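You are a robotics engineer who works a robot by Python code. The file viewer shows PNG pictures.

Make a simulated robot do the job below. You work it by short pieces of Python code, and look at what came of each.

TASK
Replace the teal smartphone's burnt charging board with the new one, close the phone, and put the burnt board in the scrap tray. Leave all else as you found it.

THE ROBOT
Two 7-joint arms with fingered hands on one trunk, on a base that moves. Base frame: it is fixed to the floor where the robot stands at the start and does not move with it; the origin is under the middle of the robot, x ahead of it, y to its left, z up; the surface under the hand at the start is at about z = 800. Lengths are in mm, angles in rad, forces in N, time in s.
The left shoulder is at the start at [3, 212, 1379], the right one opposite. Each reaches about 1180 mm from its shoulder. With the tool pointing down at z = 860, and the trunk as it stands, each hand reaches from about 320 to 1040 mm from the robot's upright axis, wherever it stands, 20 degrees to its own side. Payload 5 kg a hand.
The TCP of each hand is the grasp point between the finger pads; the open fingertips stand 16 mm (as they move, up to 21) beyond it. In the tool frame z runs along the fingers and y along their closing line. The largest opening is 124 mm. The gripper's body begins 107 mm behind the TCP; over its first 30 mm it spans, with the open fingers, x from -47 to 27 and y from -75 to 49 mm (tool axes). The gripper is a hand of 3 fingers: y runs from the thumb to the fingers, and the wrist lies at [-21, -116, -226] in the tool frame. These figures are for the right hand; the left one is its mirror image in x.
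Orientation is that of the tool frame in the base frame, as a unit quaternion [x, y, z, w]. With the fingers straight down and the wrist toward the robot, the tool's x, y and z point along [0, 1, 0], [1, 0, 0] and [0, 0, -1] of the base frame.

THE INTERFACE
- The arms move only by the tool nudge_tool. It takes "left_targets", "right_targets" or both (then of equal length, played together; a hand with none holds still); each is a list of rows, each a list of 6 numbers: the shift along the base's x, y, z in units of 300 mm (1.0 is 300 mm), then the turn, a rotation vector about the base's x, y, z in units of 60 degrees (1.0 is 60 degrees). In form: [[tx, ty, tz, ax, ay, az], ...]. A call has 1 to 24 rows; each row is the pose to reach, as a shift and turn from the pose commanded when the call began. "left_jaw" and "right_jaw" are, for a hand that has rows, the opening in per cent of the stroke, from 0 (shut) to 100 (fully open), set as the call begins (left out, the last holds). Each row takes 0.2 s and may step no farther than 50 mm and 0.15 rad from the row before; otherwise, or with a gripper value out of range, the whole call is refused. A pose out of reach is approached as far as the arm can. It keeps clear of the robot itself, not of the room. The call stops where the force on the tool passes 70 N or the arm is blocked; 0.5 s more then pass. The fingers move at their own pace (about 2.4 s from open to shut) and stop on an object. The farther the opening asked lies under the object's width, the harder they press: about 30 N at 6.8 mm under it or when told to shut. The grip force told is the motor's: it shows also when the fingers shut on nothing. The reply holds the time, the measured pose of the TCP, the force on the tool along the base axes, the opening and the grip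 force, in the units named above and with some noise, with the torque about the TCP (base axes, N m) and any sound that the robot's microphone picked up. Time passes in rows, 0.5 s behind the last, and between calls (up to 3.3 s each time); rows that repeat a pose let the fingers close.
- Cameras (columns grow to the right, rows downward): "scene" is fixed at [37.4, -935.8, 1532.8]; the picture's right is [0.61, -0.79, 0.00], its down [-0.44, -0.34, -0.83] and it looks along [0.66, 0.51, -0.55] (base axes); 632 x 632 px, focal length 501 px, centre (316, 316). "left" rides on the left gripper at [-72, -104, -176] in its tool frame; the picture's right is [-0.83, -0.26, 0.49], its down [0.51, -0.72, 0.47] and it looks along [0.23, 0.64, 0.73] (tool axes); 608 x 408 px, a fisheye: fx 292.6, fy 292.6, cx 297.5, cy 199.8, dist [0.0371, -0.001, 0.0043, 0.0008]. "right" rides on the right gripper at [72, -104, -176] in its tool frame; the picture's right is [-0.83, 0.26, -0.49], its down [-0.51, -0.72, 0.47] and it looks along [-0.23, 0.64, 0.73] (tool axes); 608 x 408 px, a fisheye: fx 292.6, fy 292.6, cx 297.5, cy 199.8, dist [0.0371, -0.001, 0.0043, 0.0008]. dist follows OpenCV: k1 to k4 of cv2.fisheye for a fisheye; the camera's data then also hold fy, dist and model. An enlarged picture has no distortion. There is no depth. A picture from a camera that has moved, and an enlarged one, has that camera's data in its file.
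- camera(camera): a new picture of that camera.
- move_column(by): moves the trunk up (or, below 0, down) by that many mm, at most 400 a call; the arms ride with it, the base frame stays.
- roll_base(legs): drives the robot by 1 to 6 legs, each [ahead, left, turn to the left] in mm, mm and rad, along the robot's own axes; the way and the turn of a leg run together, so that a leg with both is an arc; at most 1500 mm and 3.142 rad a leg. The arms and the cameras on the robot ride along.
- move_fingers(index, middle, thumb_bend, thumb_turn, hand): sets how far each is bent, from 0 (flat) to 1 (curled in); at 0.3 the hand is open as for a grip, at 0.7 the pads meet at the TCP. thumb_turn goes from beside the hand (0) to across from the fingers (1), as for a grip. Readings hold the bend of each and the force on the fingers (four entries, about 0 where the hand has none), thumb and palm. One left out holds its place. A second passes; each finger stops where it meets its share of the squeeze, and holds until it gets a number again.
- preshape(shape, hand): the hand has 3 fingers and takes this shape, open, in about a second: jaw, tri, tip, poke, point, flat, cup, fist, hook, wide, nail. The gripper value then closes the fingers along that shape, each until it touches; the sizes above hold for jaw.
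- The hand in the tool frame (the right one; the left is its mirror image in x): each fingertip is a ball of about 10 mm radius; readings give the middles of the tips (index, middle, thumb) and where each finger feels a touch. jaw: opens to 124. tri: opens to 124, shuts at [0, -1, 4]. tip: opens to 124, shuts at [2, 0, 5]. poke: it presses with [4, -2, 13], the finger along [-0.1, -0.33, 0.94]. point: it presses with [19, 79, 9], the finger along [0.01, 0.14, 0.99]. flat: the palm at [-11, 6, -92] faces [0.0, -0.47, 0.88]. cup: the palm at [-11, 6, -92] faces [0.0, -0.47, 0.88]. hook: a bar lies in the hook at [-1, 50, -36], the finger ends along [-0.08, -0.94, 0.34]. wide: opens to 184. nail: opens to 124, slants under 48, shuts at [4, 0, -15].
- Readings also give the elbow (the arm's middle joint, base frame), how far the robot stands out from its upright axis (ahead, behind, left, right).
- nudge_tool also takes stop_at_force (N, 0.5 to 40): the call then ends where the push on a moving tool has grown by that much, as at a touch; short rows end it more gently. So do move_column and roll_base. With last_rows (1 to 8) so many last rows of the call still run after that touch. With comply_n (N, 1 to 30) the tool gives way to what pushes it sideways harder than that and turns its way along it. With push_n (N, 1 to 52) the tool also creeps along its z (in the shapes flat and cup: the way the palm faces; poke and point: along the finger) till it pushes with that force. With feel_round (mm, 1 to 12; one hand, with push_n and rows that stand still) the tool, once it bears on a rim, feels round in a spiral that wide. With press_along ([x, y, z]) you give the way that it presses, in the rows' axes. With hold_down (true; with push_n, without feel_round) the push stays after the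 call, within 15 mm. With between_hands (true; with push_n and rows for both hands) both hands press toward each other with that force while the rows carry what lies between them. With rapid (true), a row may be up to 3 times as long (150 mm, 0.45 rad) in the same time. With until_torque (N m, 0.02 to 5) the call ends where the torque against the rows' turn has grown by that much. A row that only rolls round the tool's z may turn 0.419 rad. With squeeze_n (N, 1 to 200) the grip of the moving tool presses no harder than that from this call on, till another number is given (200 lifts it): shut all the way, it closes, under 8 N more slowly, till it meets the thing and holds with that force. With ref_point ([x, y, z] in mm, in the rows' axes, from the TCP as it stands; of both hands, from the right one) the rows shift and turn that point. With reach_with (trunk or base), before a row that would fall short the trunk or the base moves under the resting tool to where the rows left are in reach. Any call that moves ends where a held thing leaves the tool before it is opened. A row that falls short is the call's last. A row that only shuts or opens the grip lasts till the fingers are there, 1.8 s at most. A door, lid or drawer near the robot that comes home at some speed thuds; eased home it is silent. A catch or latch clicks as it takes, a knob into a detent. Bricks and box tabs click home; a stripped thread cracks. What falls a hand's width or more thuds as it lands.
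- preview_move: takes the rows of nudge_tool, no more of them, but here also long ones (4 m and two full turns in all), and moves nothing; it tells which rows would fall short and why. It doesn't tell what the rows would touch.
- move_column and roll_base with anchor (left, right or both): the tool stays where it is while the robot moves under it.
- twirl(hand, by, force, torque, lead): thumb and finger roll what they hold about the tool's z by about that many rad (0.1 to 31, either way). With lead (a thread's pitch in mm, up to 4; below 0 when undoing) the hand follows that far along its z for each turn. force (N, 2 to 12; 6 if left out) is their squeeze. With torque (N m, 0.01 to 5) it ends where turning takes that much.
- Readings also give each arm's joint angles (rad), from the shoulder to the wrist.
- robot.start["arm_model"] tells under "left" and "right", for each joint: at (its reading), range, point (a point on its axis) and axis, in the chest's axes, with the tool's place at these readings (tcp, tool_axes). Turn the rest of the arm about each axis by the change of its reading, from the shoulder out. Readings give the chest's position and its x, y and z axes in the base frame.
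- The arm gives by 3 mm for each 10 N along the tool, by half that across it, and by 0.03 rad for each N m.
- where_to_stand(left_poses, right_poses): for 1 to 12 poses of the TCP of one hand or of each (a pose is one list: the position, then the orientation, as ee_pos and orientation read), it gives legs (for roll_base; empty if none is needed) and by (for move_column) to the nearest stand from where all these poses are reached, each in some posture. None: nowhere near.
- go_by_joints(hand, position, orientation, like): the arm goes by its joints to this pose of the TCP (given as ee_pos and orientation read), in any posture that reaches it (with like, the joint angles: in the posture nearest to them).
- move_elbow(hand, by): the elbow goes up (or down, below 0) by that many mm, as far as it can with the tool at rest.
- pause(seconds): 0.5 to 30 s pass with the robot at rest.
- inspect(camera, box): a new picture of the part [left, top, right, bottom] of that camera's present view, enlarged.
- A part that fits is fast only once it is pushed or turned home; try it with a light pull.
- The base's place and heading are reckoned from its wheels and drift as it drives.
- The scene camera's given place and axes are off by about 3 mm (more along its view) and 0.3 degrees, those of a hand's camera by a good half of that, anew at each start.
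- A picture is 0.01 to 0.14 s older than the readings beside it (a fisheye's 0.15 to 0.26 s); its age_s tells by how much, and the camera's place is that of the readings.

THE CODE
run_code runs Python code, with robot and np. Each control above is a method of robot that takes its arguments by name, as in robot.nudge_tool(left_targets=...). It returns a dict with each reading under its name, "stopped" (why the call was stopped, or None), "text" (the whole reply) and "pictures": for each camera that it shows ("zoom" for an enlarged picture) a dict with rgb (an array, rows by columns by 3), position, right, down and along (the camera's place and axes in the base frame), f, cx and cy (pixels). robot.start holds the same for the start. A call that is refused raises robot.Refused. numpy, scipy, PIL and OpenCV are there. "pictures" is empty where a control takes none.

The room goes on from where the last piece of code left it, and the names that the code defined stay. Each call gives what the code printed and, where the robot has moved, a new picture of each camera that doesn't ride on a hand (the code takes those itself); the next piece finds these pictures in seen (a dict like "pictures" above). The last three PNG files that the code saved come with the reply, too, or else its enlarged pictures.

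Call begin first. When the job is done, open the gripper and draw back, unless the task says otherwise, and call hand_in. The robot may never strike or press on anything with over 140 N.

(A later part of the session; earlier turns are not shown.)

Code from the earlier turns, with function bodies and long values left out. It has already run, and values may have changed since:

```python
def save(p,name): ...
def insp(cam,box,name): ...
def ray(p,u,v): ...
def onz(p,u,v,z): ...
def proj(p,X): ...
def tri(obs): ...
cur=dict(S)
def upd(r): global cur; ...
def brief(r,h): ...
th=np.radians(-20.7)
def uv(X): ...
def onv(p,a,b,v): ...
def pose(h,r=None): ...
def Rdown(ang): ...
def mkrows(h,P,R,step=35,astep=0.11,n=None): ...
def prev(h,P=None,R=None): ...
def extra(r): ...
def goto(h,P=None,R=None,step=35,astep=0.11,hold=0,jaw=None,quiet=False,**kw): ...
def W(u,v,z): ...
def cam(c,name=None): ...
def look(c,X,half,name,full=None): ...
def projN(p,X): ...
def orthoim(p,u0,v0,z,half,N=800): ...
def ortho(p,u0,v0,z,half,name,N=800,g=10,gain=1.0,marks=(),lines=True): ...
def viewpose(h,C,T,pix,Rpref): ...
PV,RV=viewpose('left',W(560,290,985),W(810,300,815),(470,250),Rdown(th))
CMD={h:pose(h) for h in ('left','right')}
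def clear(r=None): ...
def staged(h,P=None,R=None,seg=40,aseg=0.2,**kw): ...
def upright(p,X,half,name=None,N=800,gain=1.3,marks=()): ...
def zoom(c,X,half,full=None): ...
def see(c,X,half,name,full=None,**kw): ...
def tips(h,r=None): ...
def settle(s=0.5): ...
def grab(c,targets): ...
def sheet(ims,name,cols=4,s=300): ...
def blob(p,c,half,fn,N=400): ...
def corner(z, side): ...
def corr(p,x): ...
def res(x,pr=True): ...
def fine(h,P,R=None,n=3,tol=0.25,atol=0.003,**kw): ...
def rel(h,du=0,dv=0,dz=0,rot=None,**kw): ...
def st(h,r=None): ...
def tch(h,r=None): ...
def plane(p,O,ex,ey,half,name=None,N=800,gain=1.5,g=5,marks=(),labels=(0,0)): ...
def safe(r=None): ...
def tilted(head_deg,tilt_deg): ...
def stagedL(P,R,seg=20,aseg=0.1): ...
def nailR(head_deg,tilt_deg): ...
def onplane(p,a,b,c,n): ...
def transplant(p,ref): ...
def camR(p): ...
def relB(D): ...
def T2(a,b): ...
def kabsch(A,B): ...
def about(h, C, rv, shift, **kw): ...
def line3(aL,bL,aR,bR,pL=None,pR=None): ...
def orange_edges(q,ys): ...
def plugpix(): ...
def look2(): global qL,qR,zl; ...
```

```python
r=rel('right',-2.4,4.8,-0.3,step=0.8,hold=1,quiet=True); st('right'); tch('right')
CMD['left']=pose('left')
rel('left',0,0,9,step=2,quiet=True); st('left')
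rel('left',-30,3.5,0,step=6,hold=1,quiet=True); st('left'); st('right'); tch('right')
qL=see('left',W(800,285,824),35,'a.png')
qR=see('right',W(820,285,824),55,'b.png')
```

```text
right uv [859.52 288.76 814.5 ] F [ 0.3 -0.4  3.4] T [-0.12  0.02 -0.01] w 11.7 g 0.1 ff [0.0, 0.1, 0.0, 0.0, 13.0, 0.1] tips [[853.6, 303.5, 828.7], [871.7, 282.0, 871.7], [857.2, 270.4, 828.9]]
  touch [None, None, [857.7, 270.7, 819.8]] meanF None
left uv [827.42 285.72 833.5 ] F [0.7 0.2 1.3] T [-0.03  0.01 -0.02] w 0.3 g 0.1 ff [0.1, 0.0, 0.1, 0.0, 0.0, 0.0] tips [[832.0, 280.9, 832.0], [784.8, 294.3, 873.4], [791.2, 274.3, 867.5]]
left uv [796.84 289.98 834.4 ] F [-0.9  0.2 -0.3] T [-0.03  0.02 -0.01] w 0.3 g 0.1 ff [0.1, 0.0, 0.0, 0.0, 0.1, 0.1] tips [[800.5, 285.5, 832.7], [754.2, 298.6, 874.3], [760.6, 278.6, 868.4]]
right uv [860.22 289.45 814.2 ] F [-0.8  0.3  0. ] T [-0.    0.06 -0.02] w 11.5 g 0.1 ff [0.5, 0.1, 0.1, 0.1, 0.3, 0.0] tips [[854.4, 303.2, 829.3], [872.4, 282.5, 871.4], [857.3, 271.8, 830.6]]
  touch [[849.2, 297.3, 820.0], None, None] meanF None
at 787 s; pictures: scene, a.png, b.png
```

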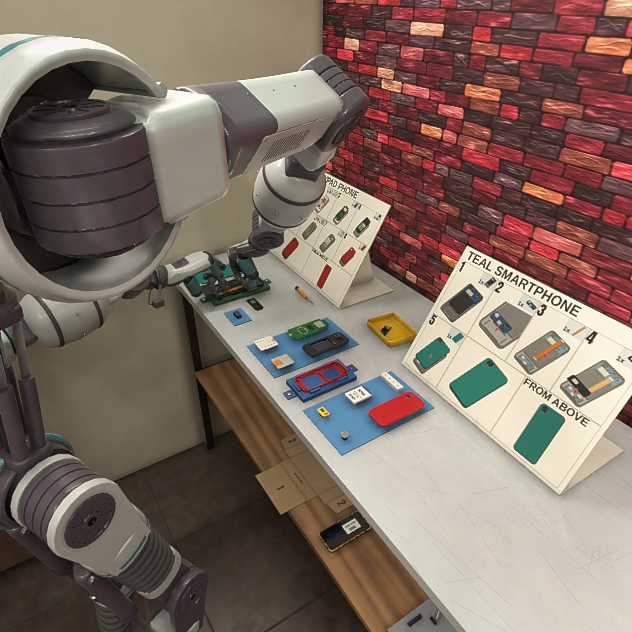

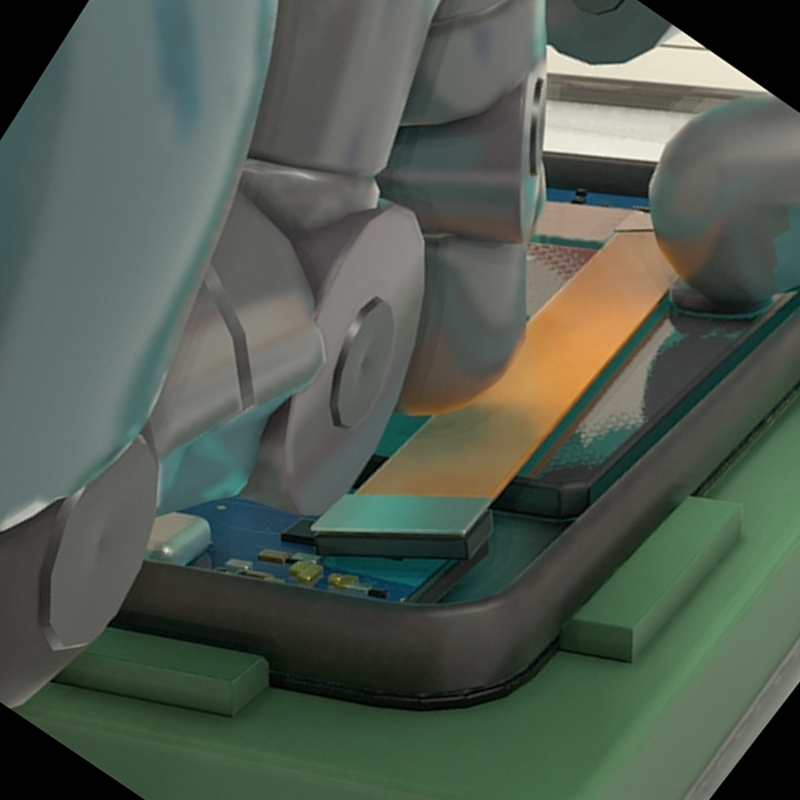

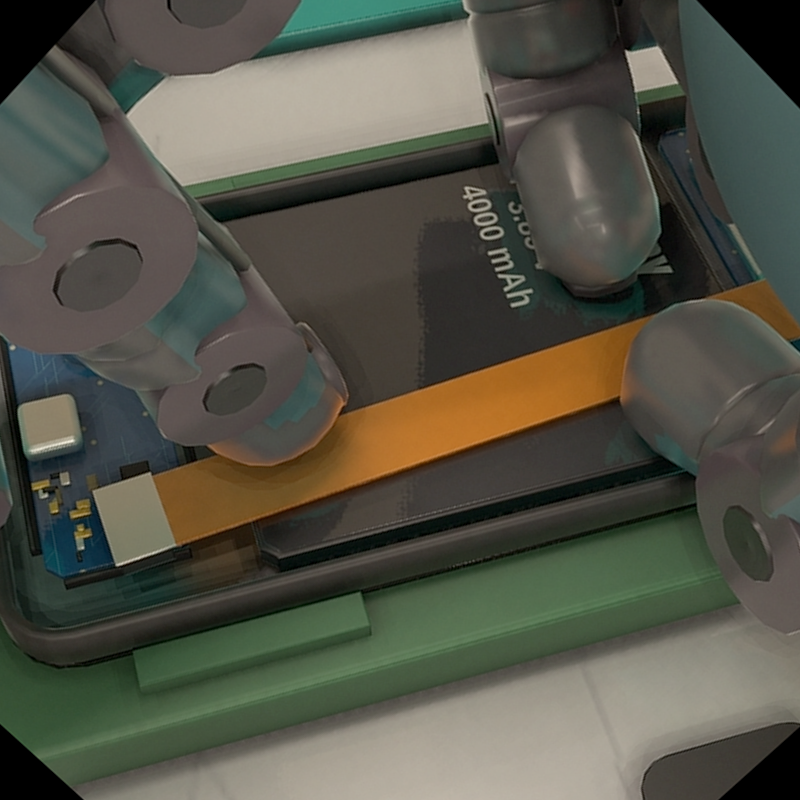

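```python
zr=zoom('right',W(815,284,822),50); ortho(zr,815,284,820.5,48,'b.png',gain=1.8,g=5)
c=[T2((349,494),(151,473)),T2((492,499),(175,544)),T2((469,533),(116,565)),T2((313,530),(94,490))]
print('plug',uv(np.mean(c,0)))
line3((492,497),(668,290),(176,543),(620,398))
```

```text
[785.05 283.66 821.11] 0.86
    [786.05 271.33 822.19] 0.82
    [778.23 270.17 822.31] 0.94
    [777.24 283.21 820.83] 0.93
plug [781.64 277.09 821.61]
   line [785.93 280.76 808.35] [853.37 283.92 813.03] yaw 2.68 pitch 3.97 planes 6
at 787 s; pictures: b.png
```

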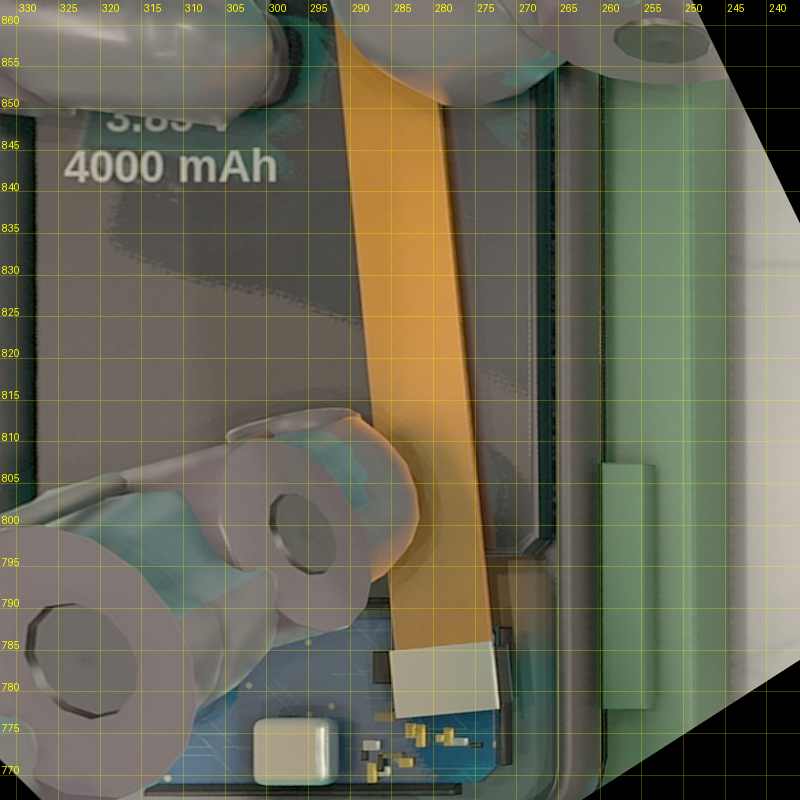

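```python
rel('left',-5,-3.6,-1,step=1.5,hold=1,quiet=True); st('left')
r=goto('left',hold=10,push_n=2.5,press_along=[0,0,-1],quiet=True); st('left'); tch('left'); st('right')
zr=zoom('right',W(815,284,822),50); ortho(zr,815,284,820,48,'a.png',gain=1.8,g=5)
r=rel('left',0,4.2,0,step=0.6,hold=2,push_n=2.5,press_along=[0,0,-1],quiet=True); st('left'); tch('left'); st('right')
zr=zoom('right',W(815,284,822),50); ortho(zr,815,284,820,48,'b.png',gain=1.8,g=5)
qL=see('left',W(800,285,824),35,'c.png')
```

```text
left uv [792.93 285.62 833.1 ] F [-0.5  0.   0.9] T [0.03 0.   0.03] w 0.3 g 0.2 ff [0.1, 0.0, 0.0, 0.1, 0.0, 0.1] tips [[796.6, 281.1, 831.4], [750.3, 294.2, 873.0], [756.7, 274.2, 867.1]]
   >> heard: snap
left uv [792.45 285.76 827.9 ] F [1.2 0.3 3.4] T [ 0.   -0.01  0.02] w 0.3 g 0.1 ff [2.8, 0.1, 0.1, 0.0, 0.1, 0.1] tips [[796.4, 282.5, 826.1], [749.8, 294.3, 867.8], [756.2, 274.3, 861.9]]
  touch [[797.7, 281.4, 818.4], None, None] meanF [0.35 0.24 1.3 ]
right uv [858.75 289.65 815.3 ] F [0.6 0.9 1. ] T [-0.02 -0.01  0.02] w 11.1 g 0.1 ff [0.0, 0.0, 0.1, 0.0, 1.2, 0.1] tips [[853.0, 303.7, 829.4], [871.1, 282.8, 872.5], [856.1, 272.1, 831.0]]
left uv [792.71 288.74 829.7 ] F [-0.3 -1.3  2.9] T [-0.    0.01  0.  ] w 0.3 g 0.1 ff [2.6, 0.0, 0.0, 0.0, 0.1, 0.0] tips [[795.1, 283.8, 826.3], [750.1, 297.3, 869.6], [756.5, 277.3, 863.4]]
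  touch [[795.3, 284.2, 819.8], None, None] meanF [-0.21 -0.97  2.34]
right uv [858.67 289.3  815.7 ] F [ 0.8 -0.   0.5] T [ 0.   -0.01 -0.02] w 10.8 g 0.1 ff [0.1, 0.0, 0.0, 0.0, 0.3, 0.1] tips [[852.9, 303.3, 829.8], [870.8, 282.4, 872.9], [856.0, 271.7, 831.4]]
at 794 s; pictures: scene, a.png, b.png, c.png
```

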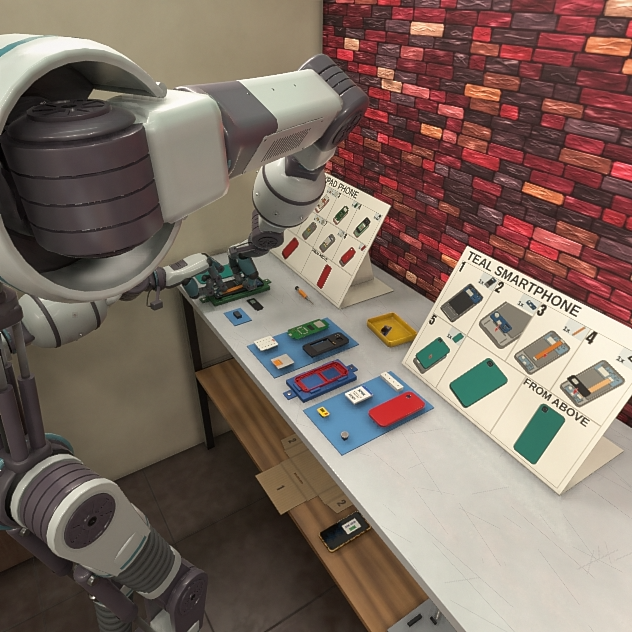

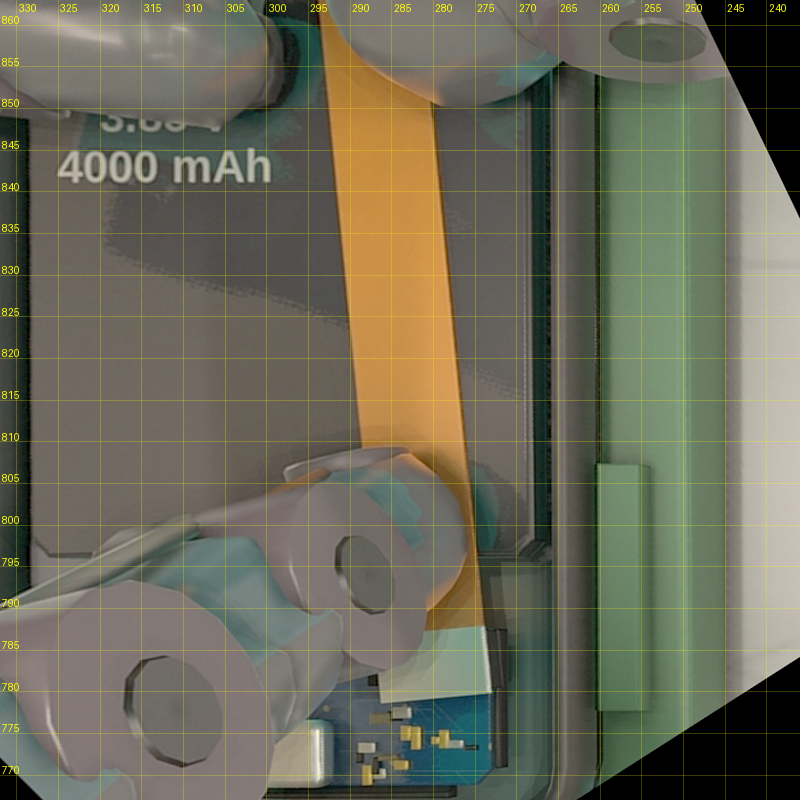

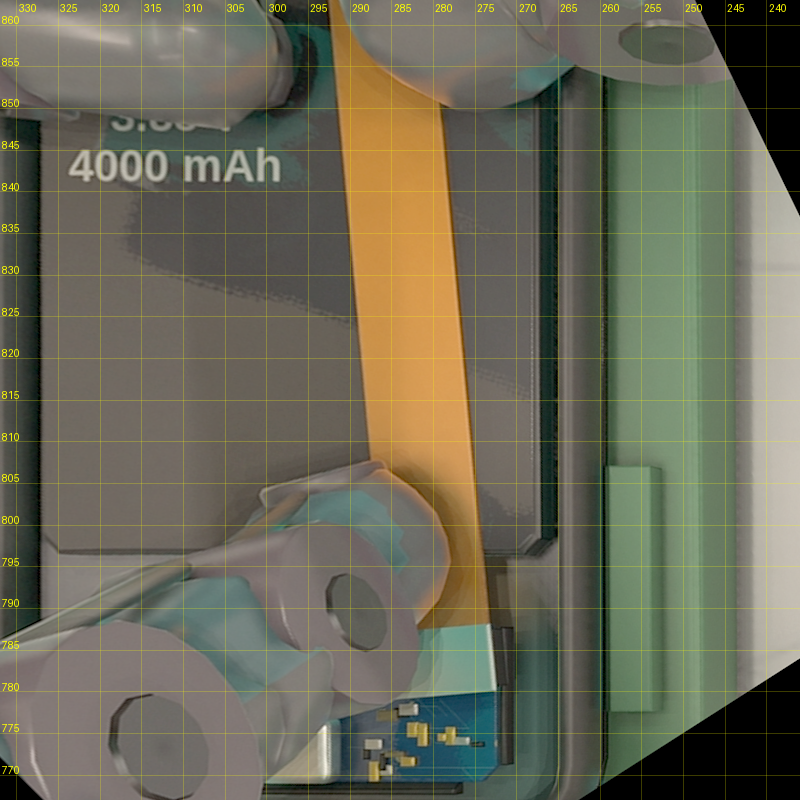

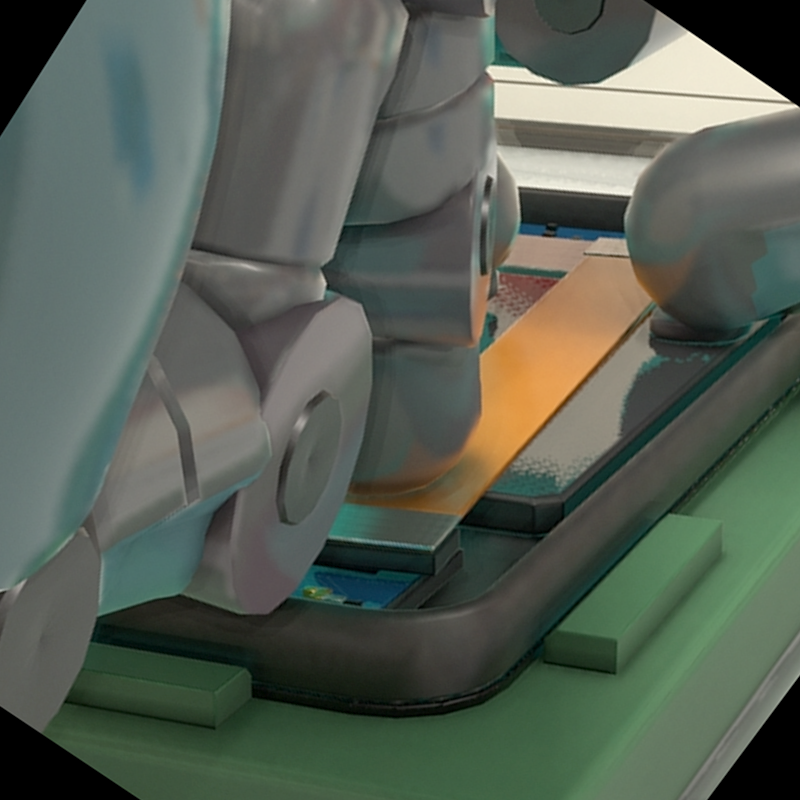

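```python
r=goto('left',hold=4,push_n=4,press_along=[0,0,-1],hold_down=True,quiet=True); st('left')
r=rel('right',0,-4,0.3,step=0.7,hold=1,quiet=True); st('right'); tch('right')
zr=zoom('right',W(815,284,822),50); ortho(zr,815,284,820,48,'b.png',gain=1.8,g=5)
qL=see('left',W(830,280,822),25,'c.png')
```

```text
left uv [791.55 290.12 828.8 ] F [-0.9 -1.6  3.8] T [-0.03 -0.07 -0.05] w 0.3 g 0.0 ff [4.0, 0.0, 0.1, 0.0, 0.1, 0.0] tips [[795.7, 286.0, 827.1], [749.0, 298.8, 868.7], [755.5, 278.4, 862.2]]
right uv [859.42 285.62 813.9 ] F [-0.5  0.5  2.2] T [-0.03  0.03 -0.01] w 11.3 g 0.1 ff [0.1, 0.0, 0.0, 0.0, 2.0, 0.0] tips [[853.7, 299.6, 828.0], [871.7, 278.8, 871.1], [856.2, 268.9, 829.9]]
  touch [None, None, [857.2, 265.4, 819.1]] meanF None
at 798 s; pictures: scene, b.png, c.png
```

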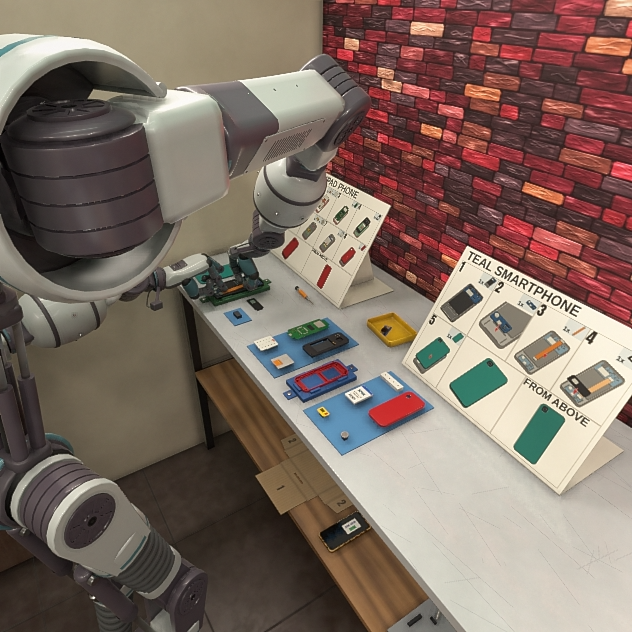

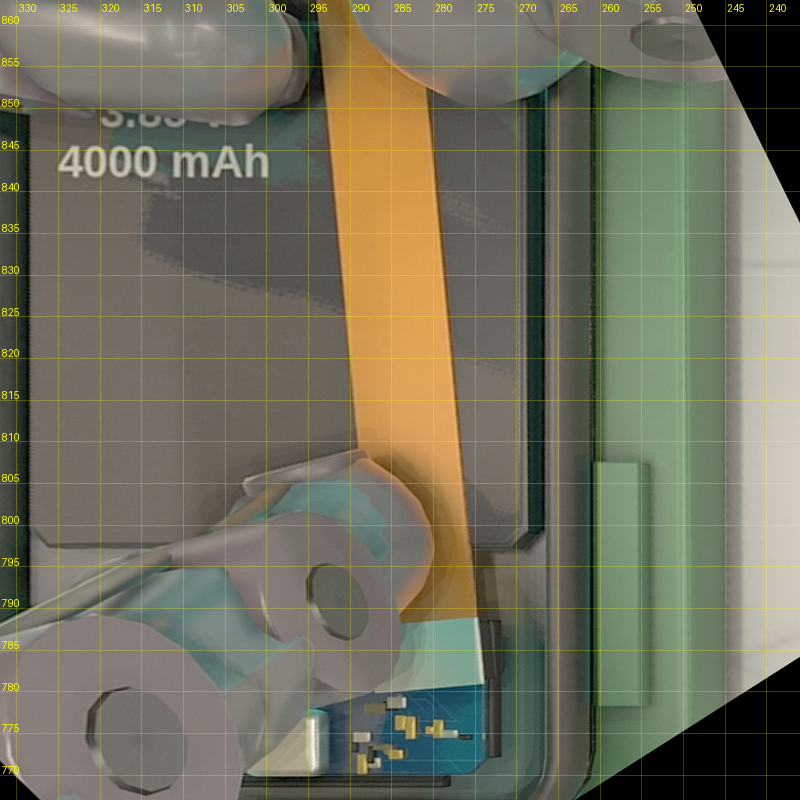

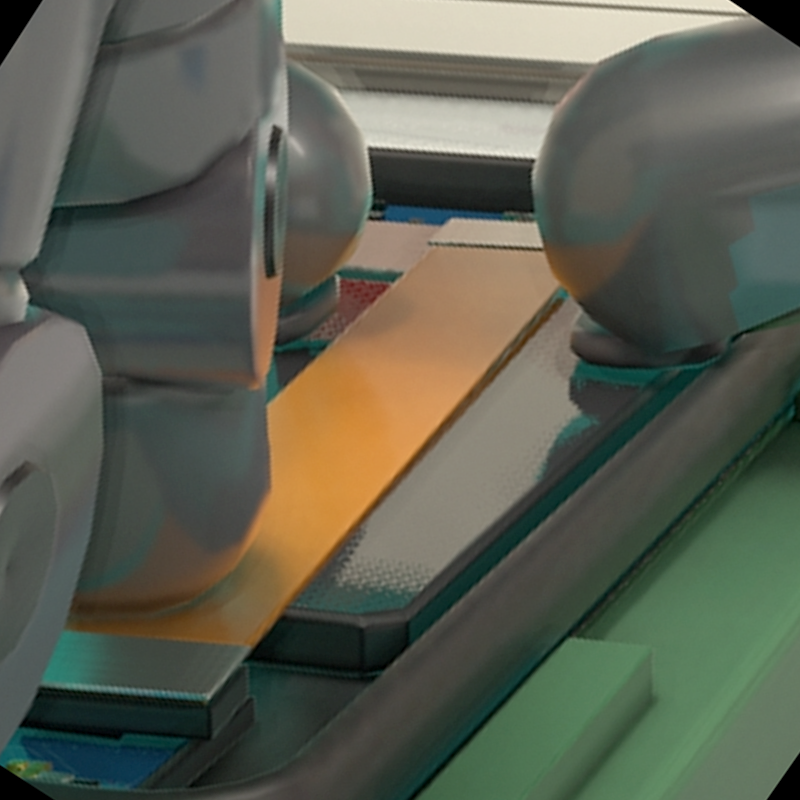

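```python
r=rel('right',0,1.5,1,step=0.7,quiet=True)
r=rel('right',0,0,10,step=1.5,quiet=True); st('right')
r=rel('right',15,-15,35,step=10,quiet=True)
zr=zoom('right',W(830,284,822),60); ortho(zr,830,284,819.5,60,'a.png',gain=1.8,g=5)
CMD['left']=pose('left')
rel('left',0,0,10,step=2,quiet=True); rel('left',-60,20,35,step=12,quiet=True)
RTOP=Rdown(th+np.radians(10)); PTOP=W(899,244,863)
staged('right',PTOP,RTOP)
def top(name,u0=835,half=65,z=819.3,v0=290,g=5,gain=1.5):
    zr=zoom('right',W(u0,v0,z),half*1.1); ortho(zr,u0,v0,z,half,name,gain=gain,g=g,lines=False); return zr
zt=top('b.png')
```

```text
right uv [859.43 286.16 824.2 ] F [-0.2 -0.5  0.7] T [-0.01  0.03  0.  ] w 11.1 g 0.1 ff [0.1, 0.0, 0.1, 0.1, 0.0, 0.0] tips [[853.7, 300.1, 838.3], [871.6, 279.2, 881.4], [856.4, 268.8, 838.9]]
t=814.9 right pos=[927.6 -91.2 860.2] q=[0.77, 0.638, 0.003, -0.004] F=[-0.3, 0.0, -0.4] T=[-0.01, 0.02, 0.03] w=11.1 g=0.1 stop=None uv [899.95 242.57 860.2 ] elb [ 869. -190. 1283.]
at 815 s; pictures: scene, a.png, b.png
```

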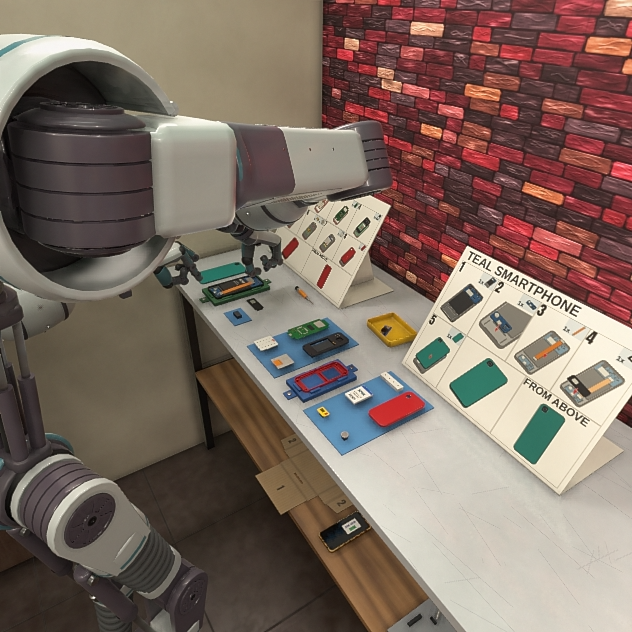

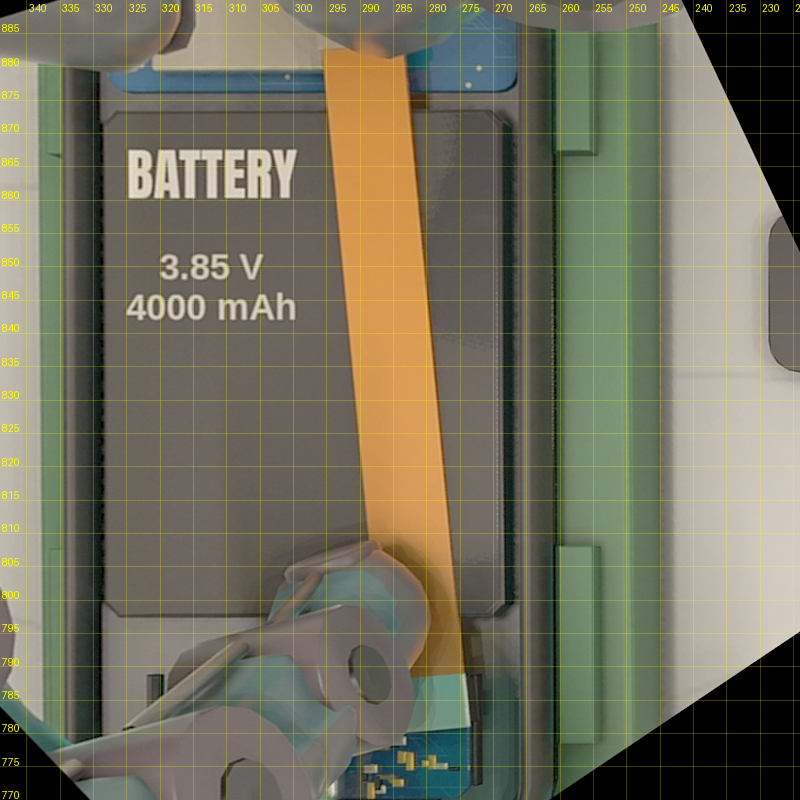

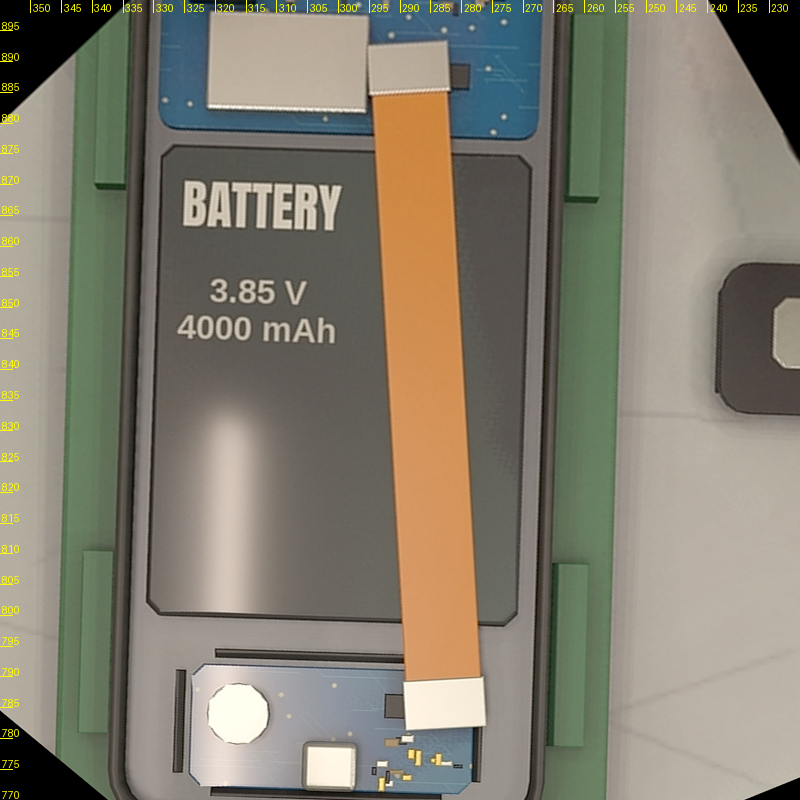

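```python
stagedL(PV,RV); settle(0.5)
zt=top('a.png')
qL=see('left',W(783,284,819),16,'b.png',gain=1.7)
qL2=see('left',W(884,286,819),16,'c.png',gain=1.7)
```

```text
t=820.1 left pos=[830.6 119.8 919.8] q=[0.719, 0.604, 0.248, 0.238] F=[-0.2, -0.7, -0.5] T=[0.0, -0.04, 0.03] w=0.3 g=0.0 stop=None uv [734.63 405.66 919.8 ] elb [114. 173. 946.]
at 821 s; pictures: scene, a.png, b.png, c.png
```

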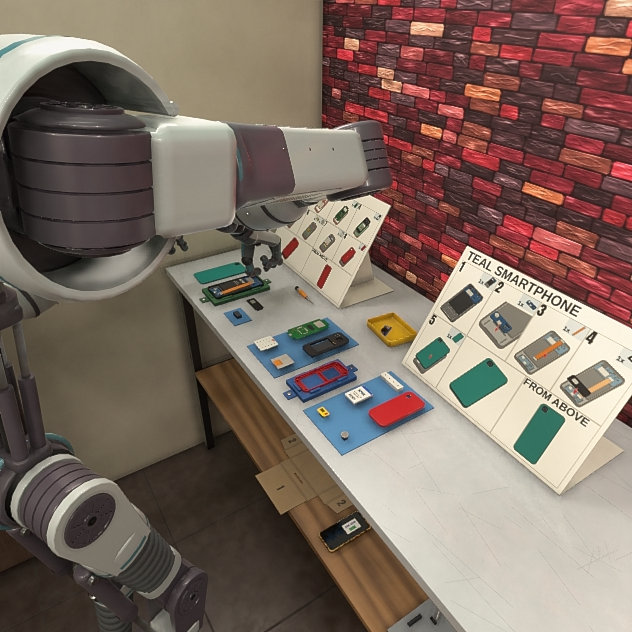

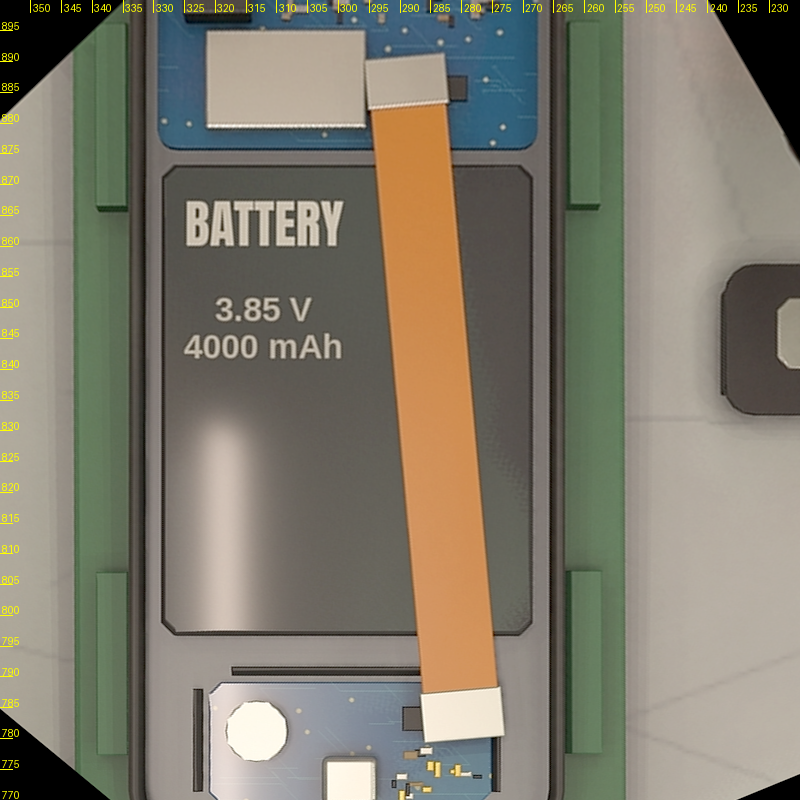

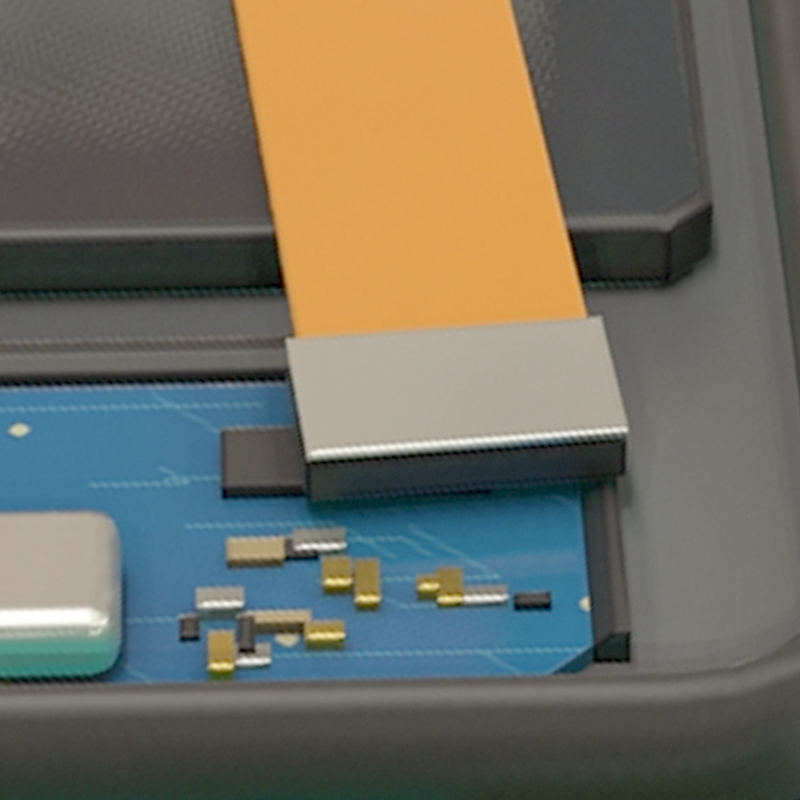

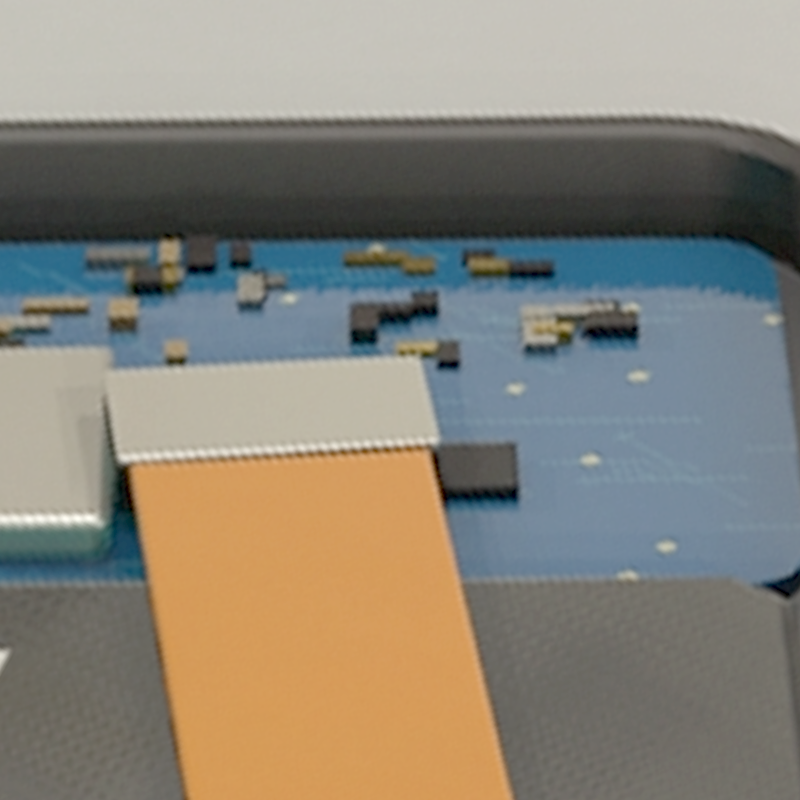

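```python
RP=nailR(94,2)
staged('right',W(890,291.5,850),RP)
goto('right',W(890,291.5,824),RP,step=8,jaw=10,hold=2,quiet=True)
rel('right',0,0,-5,step=2,hold=2,quiet=True); st('right')
qL=see('left',W(884,288,820),20,'a.png',gain=1.6)
qR=see('right',W(880,288,820),25,'b.png',gain=1.6)
```

```text
t=830.1 right pos=[934.5 -42.4 850.1] q=[0.147, 0.989, 0.016, 0.004] F=[0.8, -0.5, 0.6] T=[-0.02, -0.01, 0.03] w=11.1 g=0.0 stop=None uv [889.16 290.66 850.1 ] elb [ 881. -206. 1307.]
right uv [890.7  291.67 818.9 ] F [-0.2  0.3 -0.4] T [-0.02 -0.01 -0.01] w 12.1 g 0.0 ff [0.1, 0.1, 0.1, 0.0, 0.1, 0.0] tips [[884.7, 306.9, 833.0], [904.2, 285.8, 876.0], [888.6, 274.4, 833.8]]
at 833 s; pictures: scene, a.png, b.png
```

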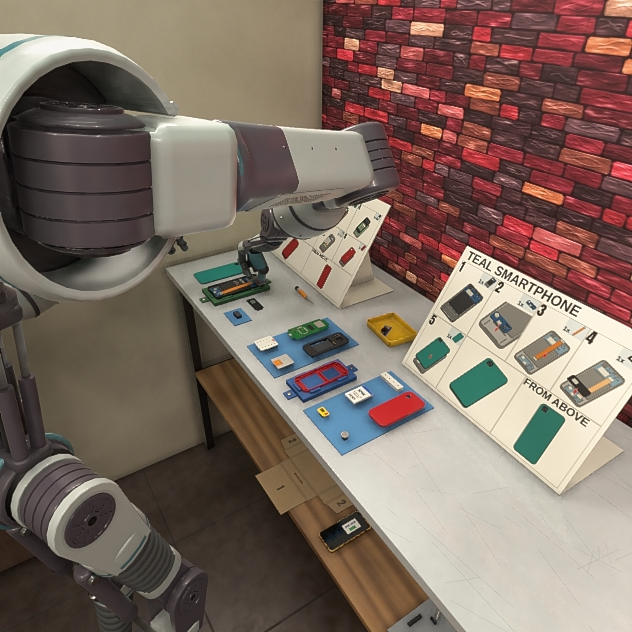

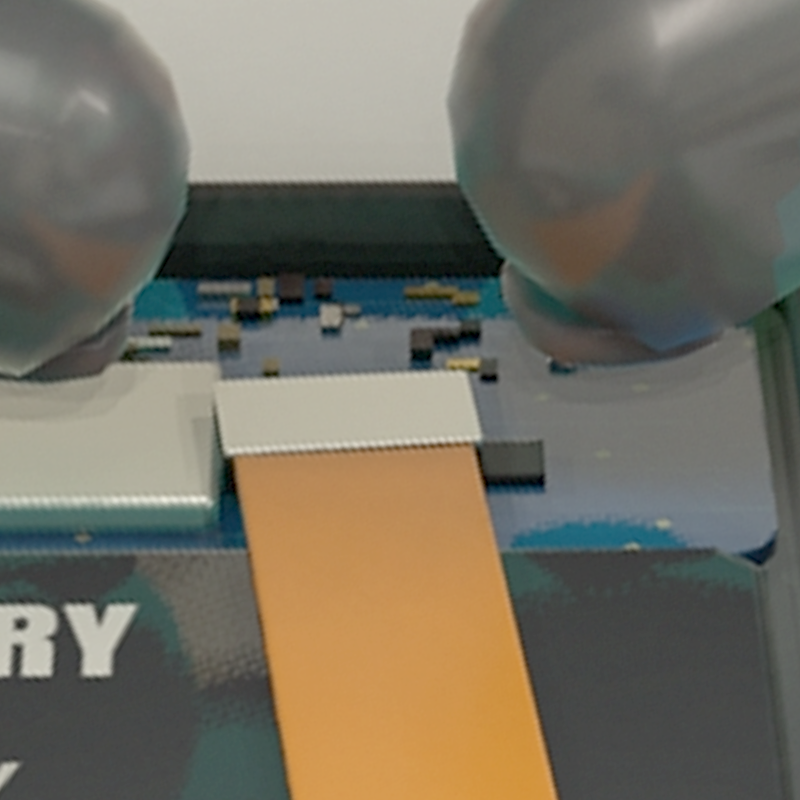

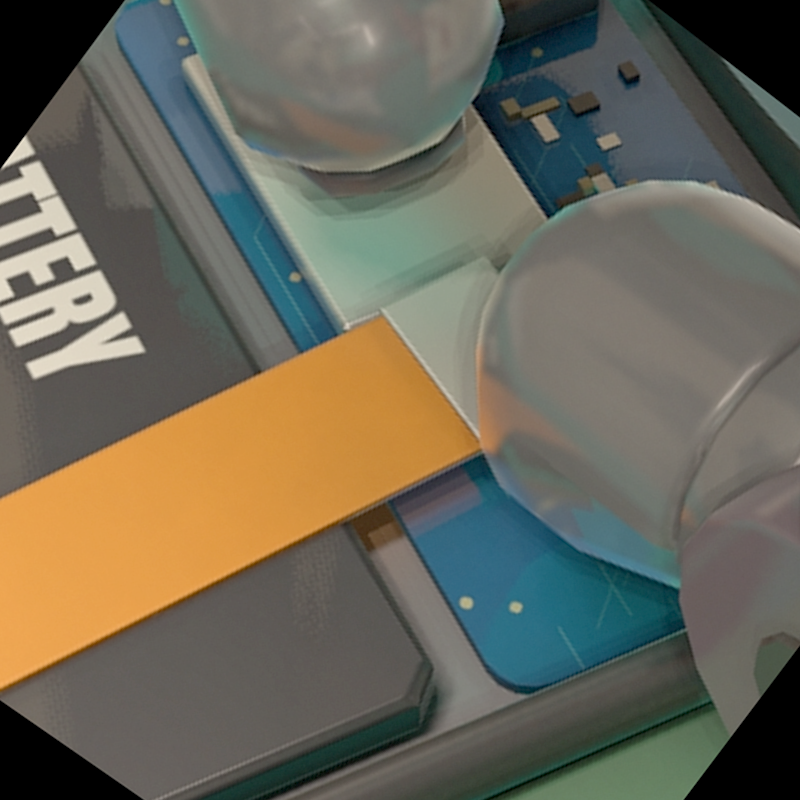

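```python
rel('right',0,-1.5,-3,step=1,quiet=True)
r=goto('right',hold=8,push_n=2.5,press_along=[0,0,-1],quiet=True); st('right'); tch('right')
qL=see('left',W(884,288,820),20,'a.png',gain=1.6)
r=rel('right',0,-4,0,step=0.5,hold=2,push_n=2.5,press_along=[0,0,-1],quiet=True); st('right'); tch('right')
qL=see('left',W(884,288,820),20,'b.png',gain=1.6)
qR=see('right',W(880,288,820),25,'c.png',gain=1.6)
```

```text
right uv [889.52 288.87 814.1 ] F [-0.6 -0.3  2.1] T [-0.05 -0.01  0.03] w 12.5 g 0.1 ff [0.1, 0.0, 0.1, 0.1, 2.6, 0.1] tips [[883.5, 304.1, 828.2], [903.0, 283.0, 871.2], [887.0, 271.1, 830.9]]
  touch [None, None, [888.8, 265.3, 821.5]] meanF [-0.29  0.04  1.68]
right uv [890.23 286.68 814.3 ] F [-0.4  2.   2.7] T [-0.08  0.05 -0.02] w 12.4 g 0.0 ff [0.0, 0.0, 0.0, 0.0, 3.1, 0.1] tips [[884.2, 301.9, 828.4], [903.7, 280.8, 871.4], [887.7, 268.9, 831.1]]
  touch [None, None, [888.7, 266.4, 821.1]] meanF [-0.3   2.2   3.08]
at 838 s; pictures: scene, a.png, b.png, c.png
```

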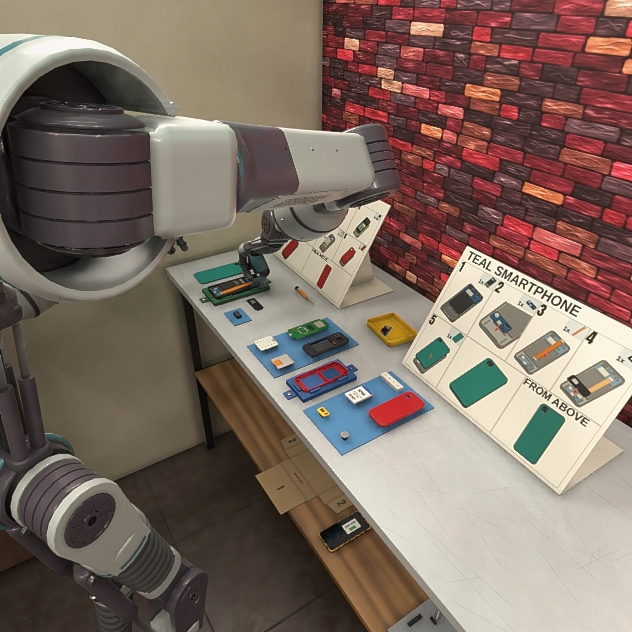

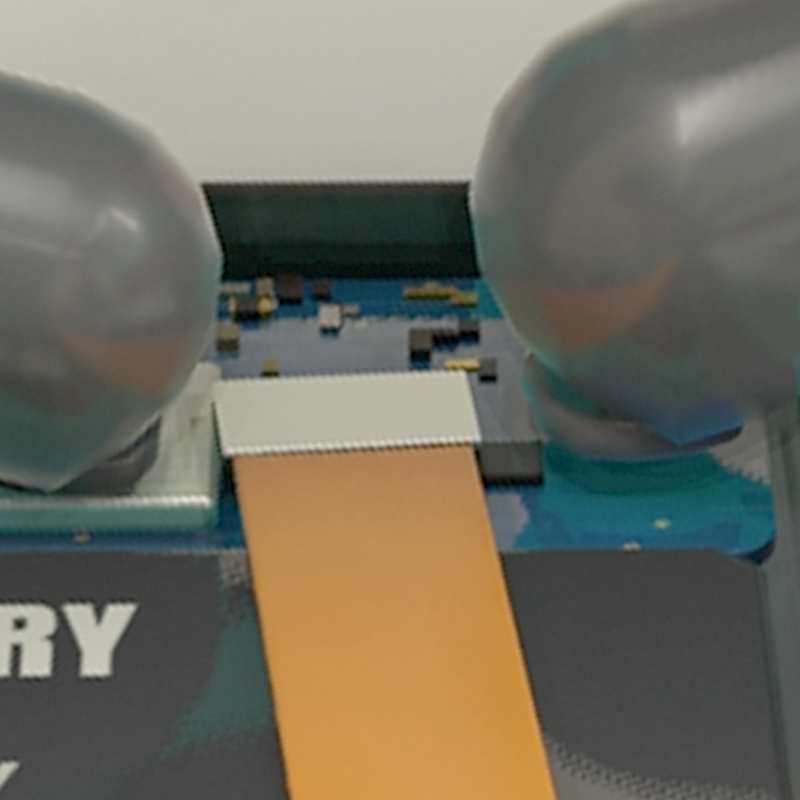

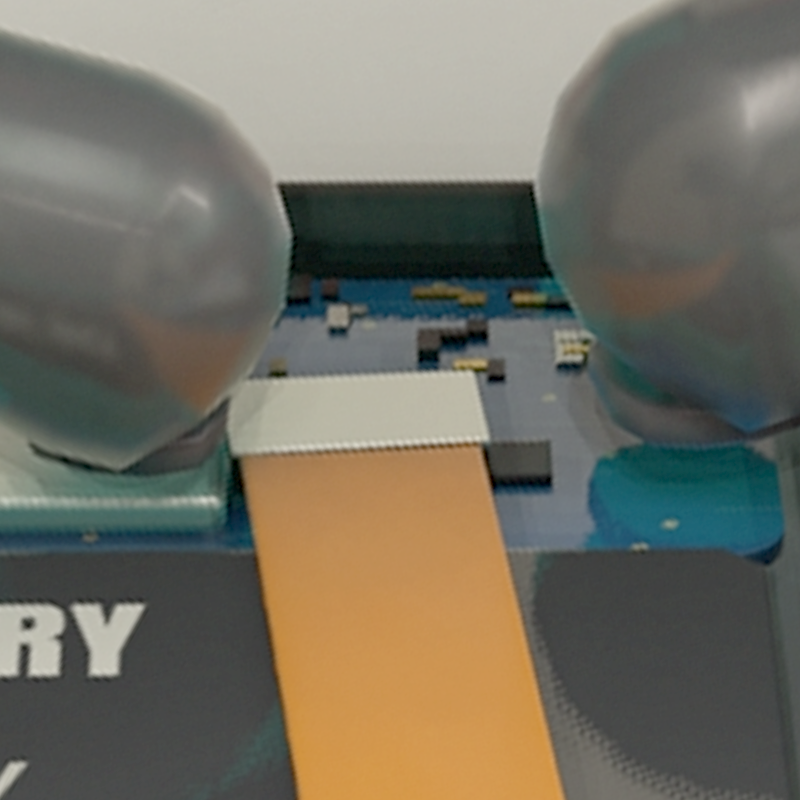

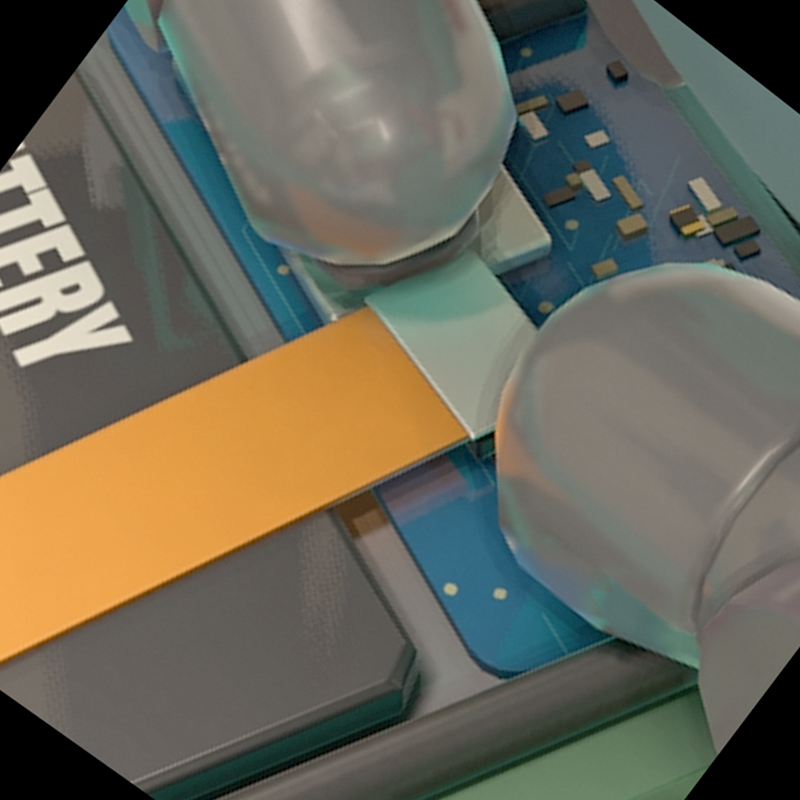

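```python
CMD['right']=pose('right')
rel('right',0,2,1,step=1,quiet=True); rel('right',0,1,24,step=4,quiet=True)
print([l for l in cur['text'].split('\n') if l.startswith('right_')])
r=upd(robot.move_fingers(thumb_turn=0.5,hand='right')); extra(r); settle(0.5); st('right')
print([l for l in cur['text'].split('\n') if l.startswith('right_f')])
pl=cam('left'); qL=see('left',W(884,280,850),70,'a.png',pl,gain=1.4)
```

```text
['right_ee_pos: [935.1, -45.0, 838.9]', 'right_orientation: [0.148, 0.989, 0.018, 0.005]', 'right_wrist_force: [-0.2, -0.2, -0.1]', 'right_ft_torque: [0.02, 0.01, 0.0]', 'right_gripper_width: 13.0', 'right_grasp_force: 0.1', 'right_shape: nail', 'right_bend: [0.73, 0.93, 0.5, 1.0]', 'right_finger forces: [0.1, 0.0, 0.0, 0.1, 0.0, 0.0]', 'right_fingertips: [[4.9, 16.1, -13.6], [-13.2, -4.9, -57.2], [2.8, -16.7, -18.0]]', 'right_joint angles: [1.541, 0.223, -2.091, 1.255, 1.754, -0.33, -0.202]', 'right_elbow: [751.7, -501.3, 1294.7]']
right uv [890.64 288.44 838.9 ] F [ 1.1  0.6 -0.8] T [0.05 0.02 0.  ] w 18.7 g 0.1 ff [0.1, 0.0, 0.0, 0.1, 0.0, 0.0] tips [[884.7, 303.7, 853.1], [904.0, 282.3, 895.9], [884.1, 269.1, 854.8]]
['right_ft_torque: [0.05, 0.0, 0.0]', 'right_finger forces: [0.1, 0.0, 0.0, 0.1, 0.0, 0.0]', 'right_fingertips: [[4.9, 16.1, -13.6], [-13.2, -4.9, -57.2], [7.7, -18.3, -16.6]]']
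at 843 s; pictures: scene, a.png
```

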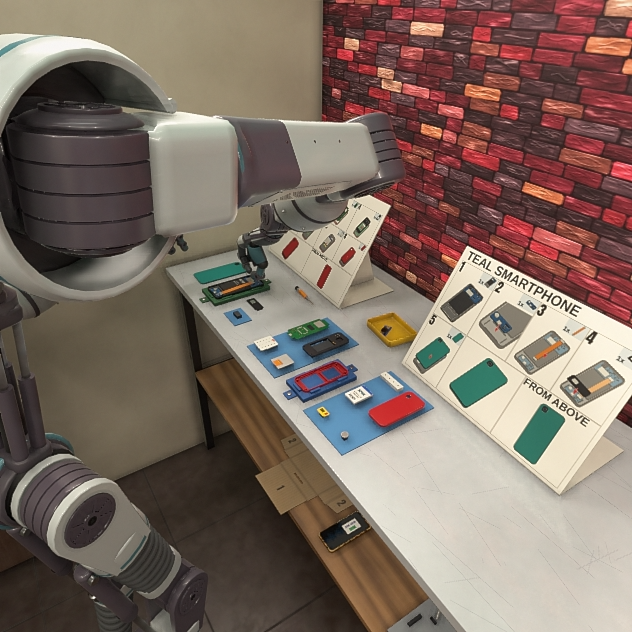

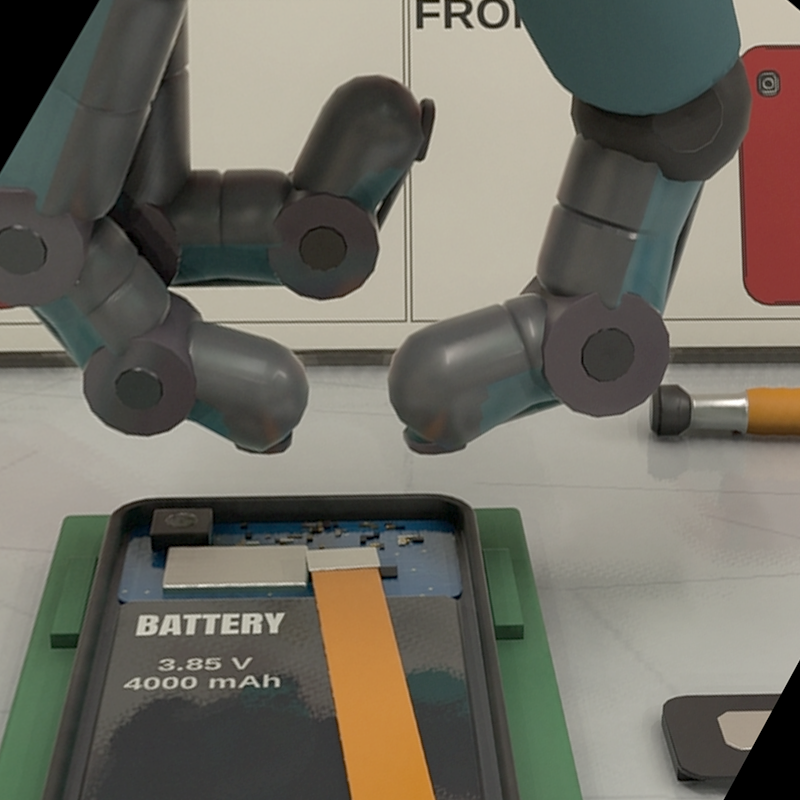

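```python
r=upd(robot.move_fingers(thumb_turn=1.0,thumb_bend=0.33,hand='right')); extra(r); settle(0.7); st('right')
print([l for l in cur['text'].split('\n') if l.startswith(('right_f','right_b'))])
pl=cam('left'); qL=see('left',W(884,270,840),70,'a.png',pl,gain=1.4)
```

```text
right uv [890.64 288.44 838.9 ] F [-0.4 -0.1  0.2] T [0.01 0.   0.  ] w 19.6 g 0.1 ff [0.1, 0.0, 0.0, 0.0, 0.0, 0.0] tips [[884.7, 303.7, 853.1], [904.0, 282.3, 895.9], [877.3, 270.7, 850.1]]
['right_ft_torque: [0.01, 0.0, 0.0]', 'right_bend: [0.73, 0.93, 0.54, 0.99]', 'right_finger forces: [0.1, 0.0, 0.0, 0.0, 0.0, 0.0]', 'right_fingertips: [[4.9, 16.1, -13.6], [-13.2, -4.9, -57.2], [14.4, -16.4, -11.9]]']
at 844 s; pictures: scene, a.png
```

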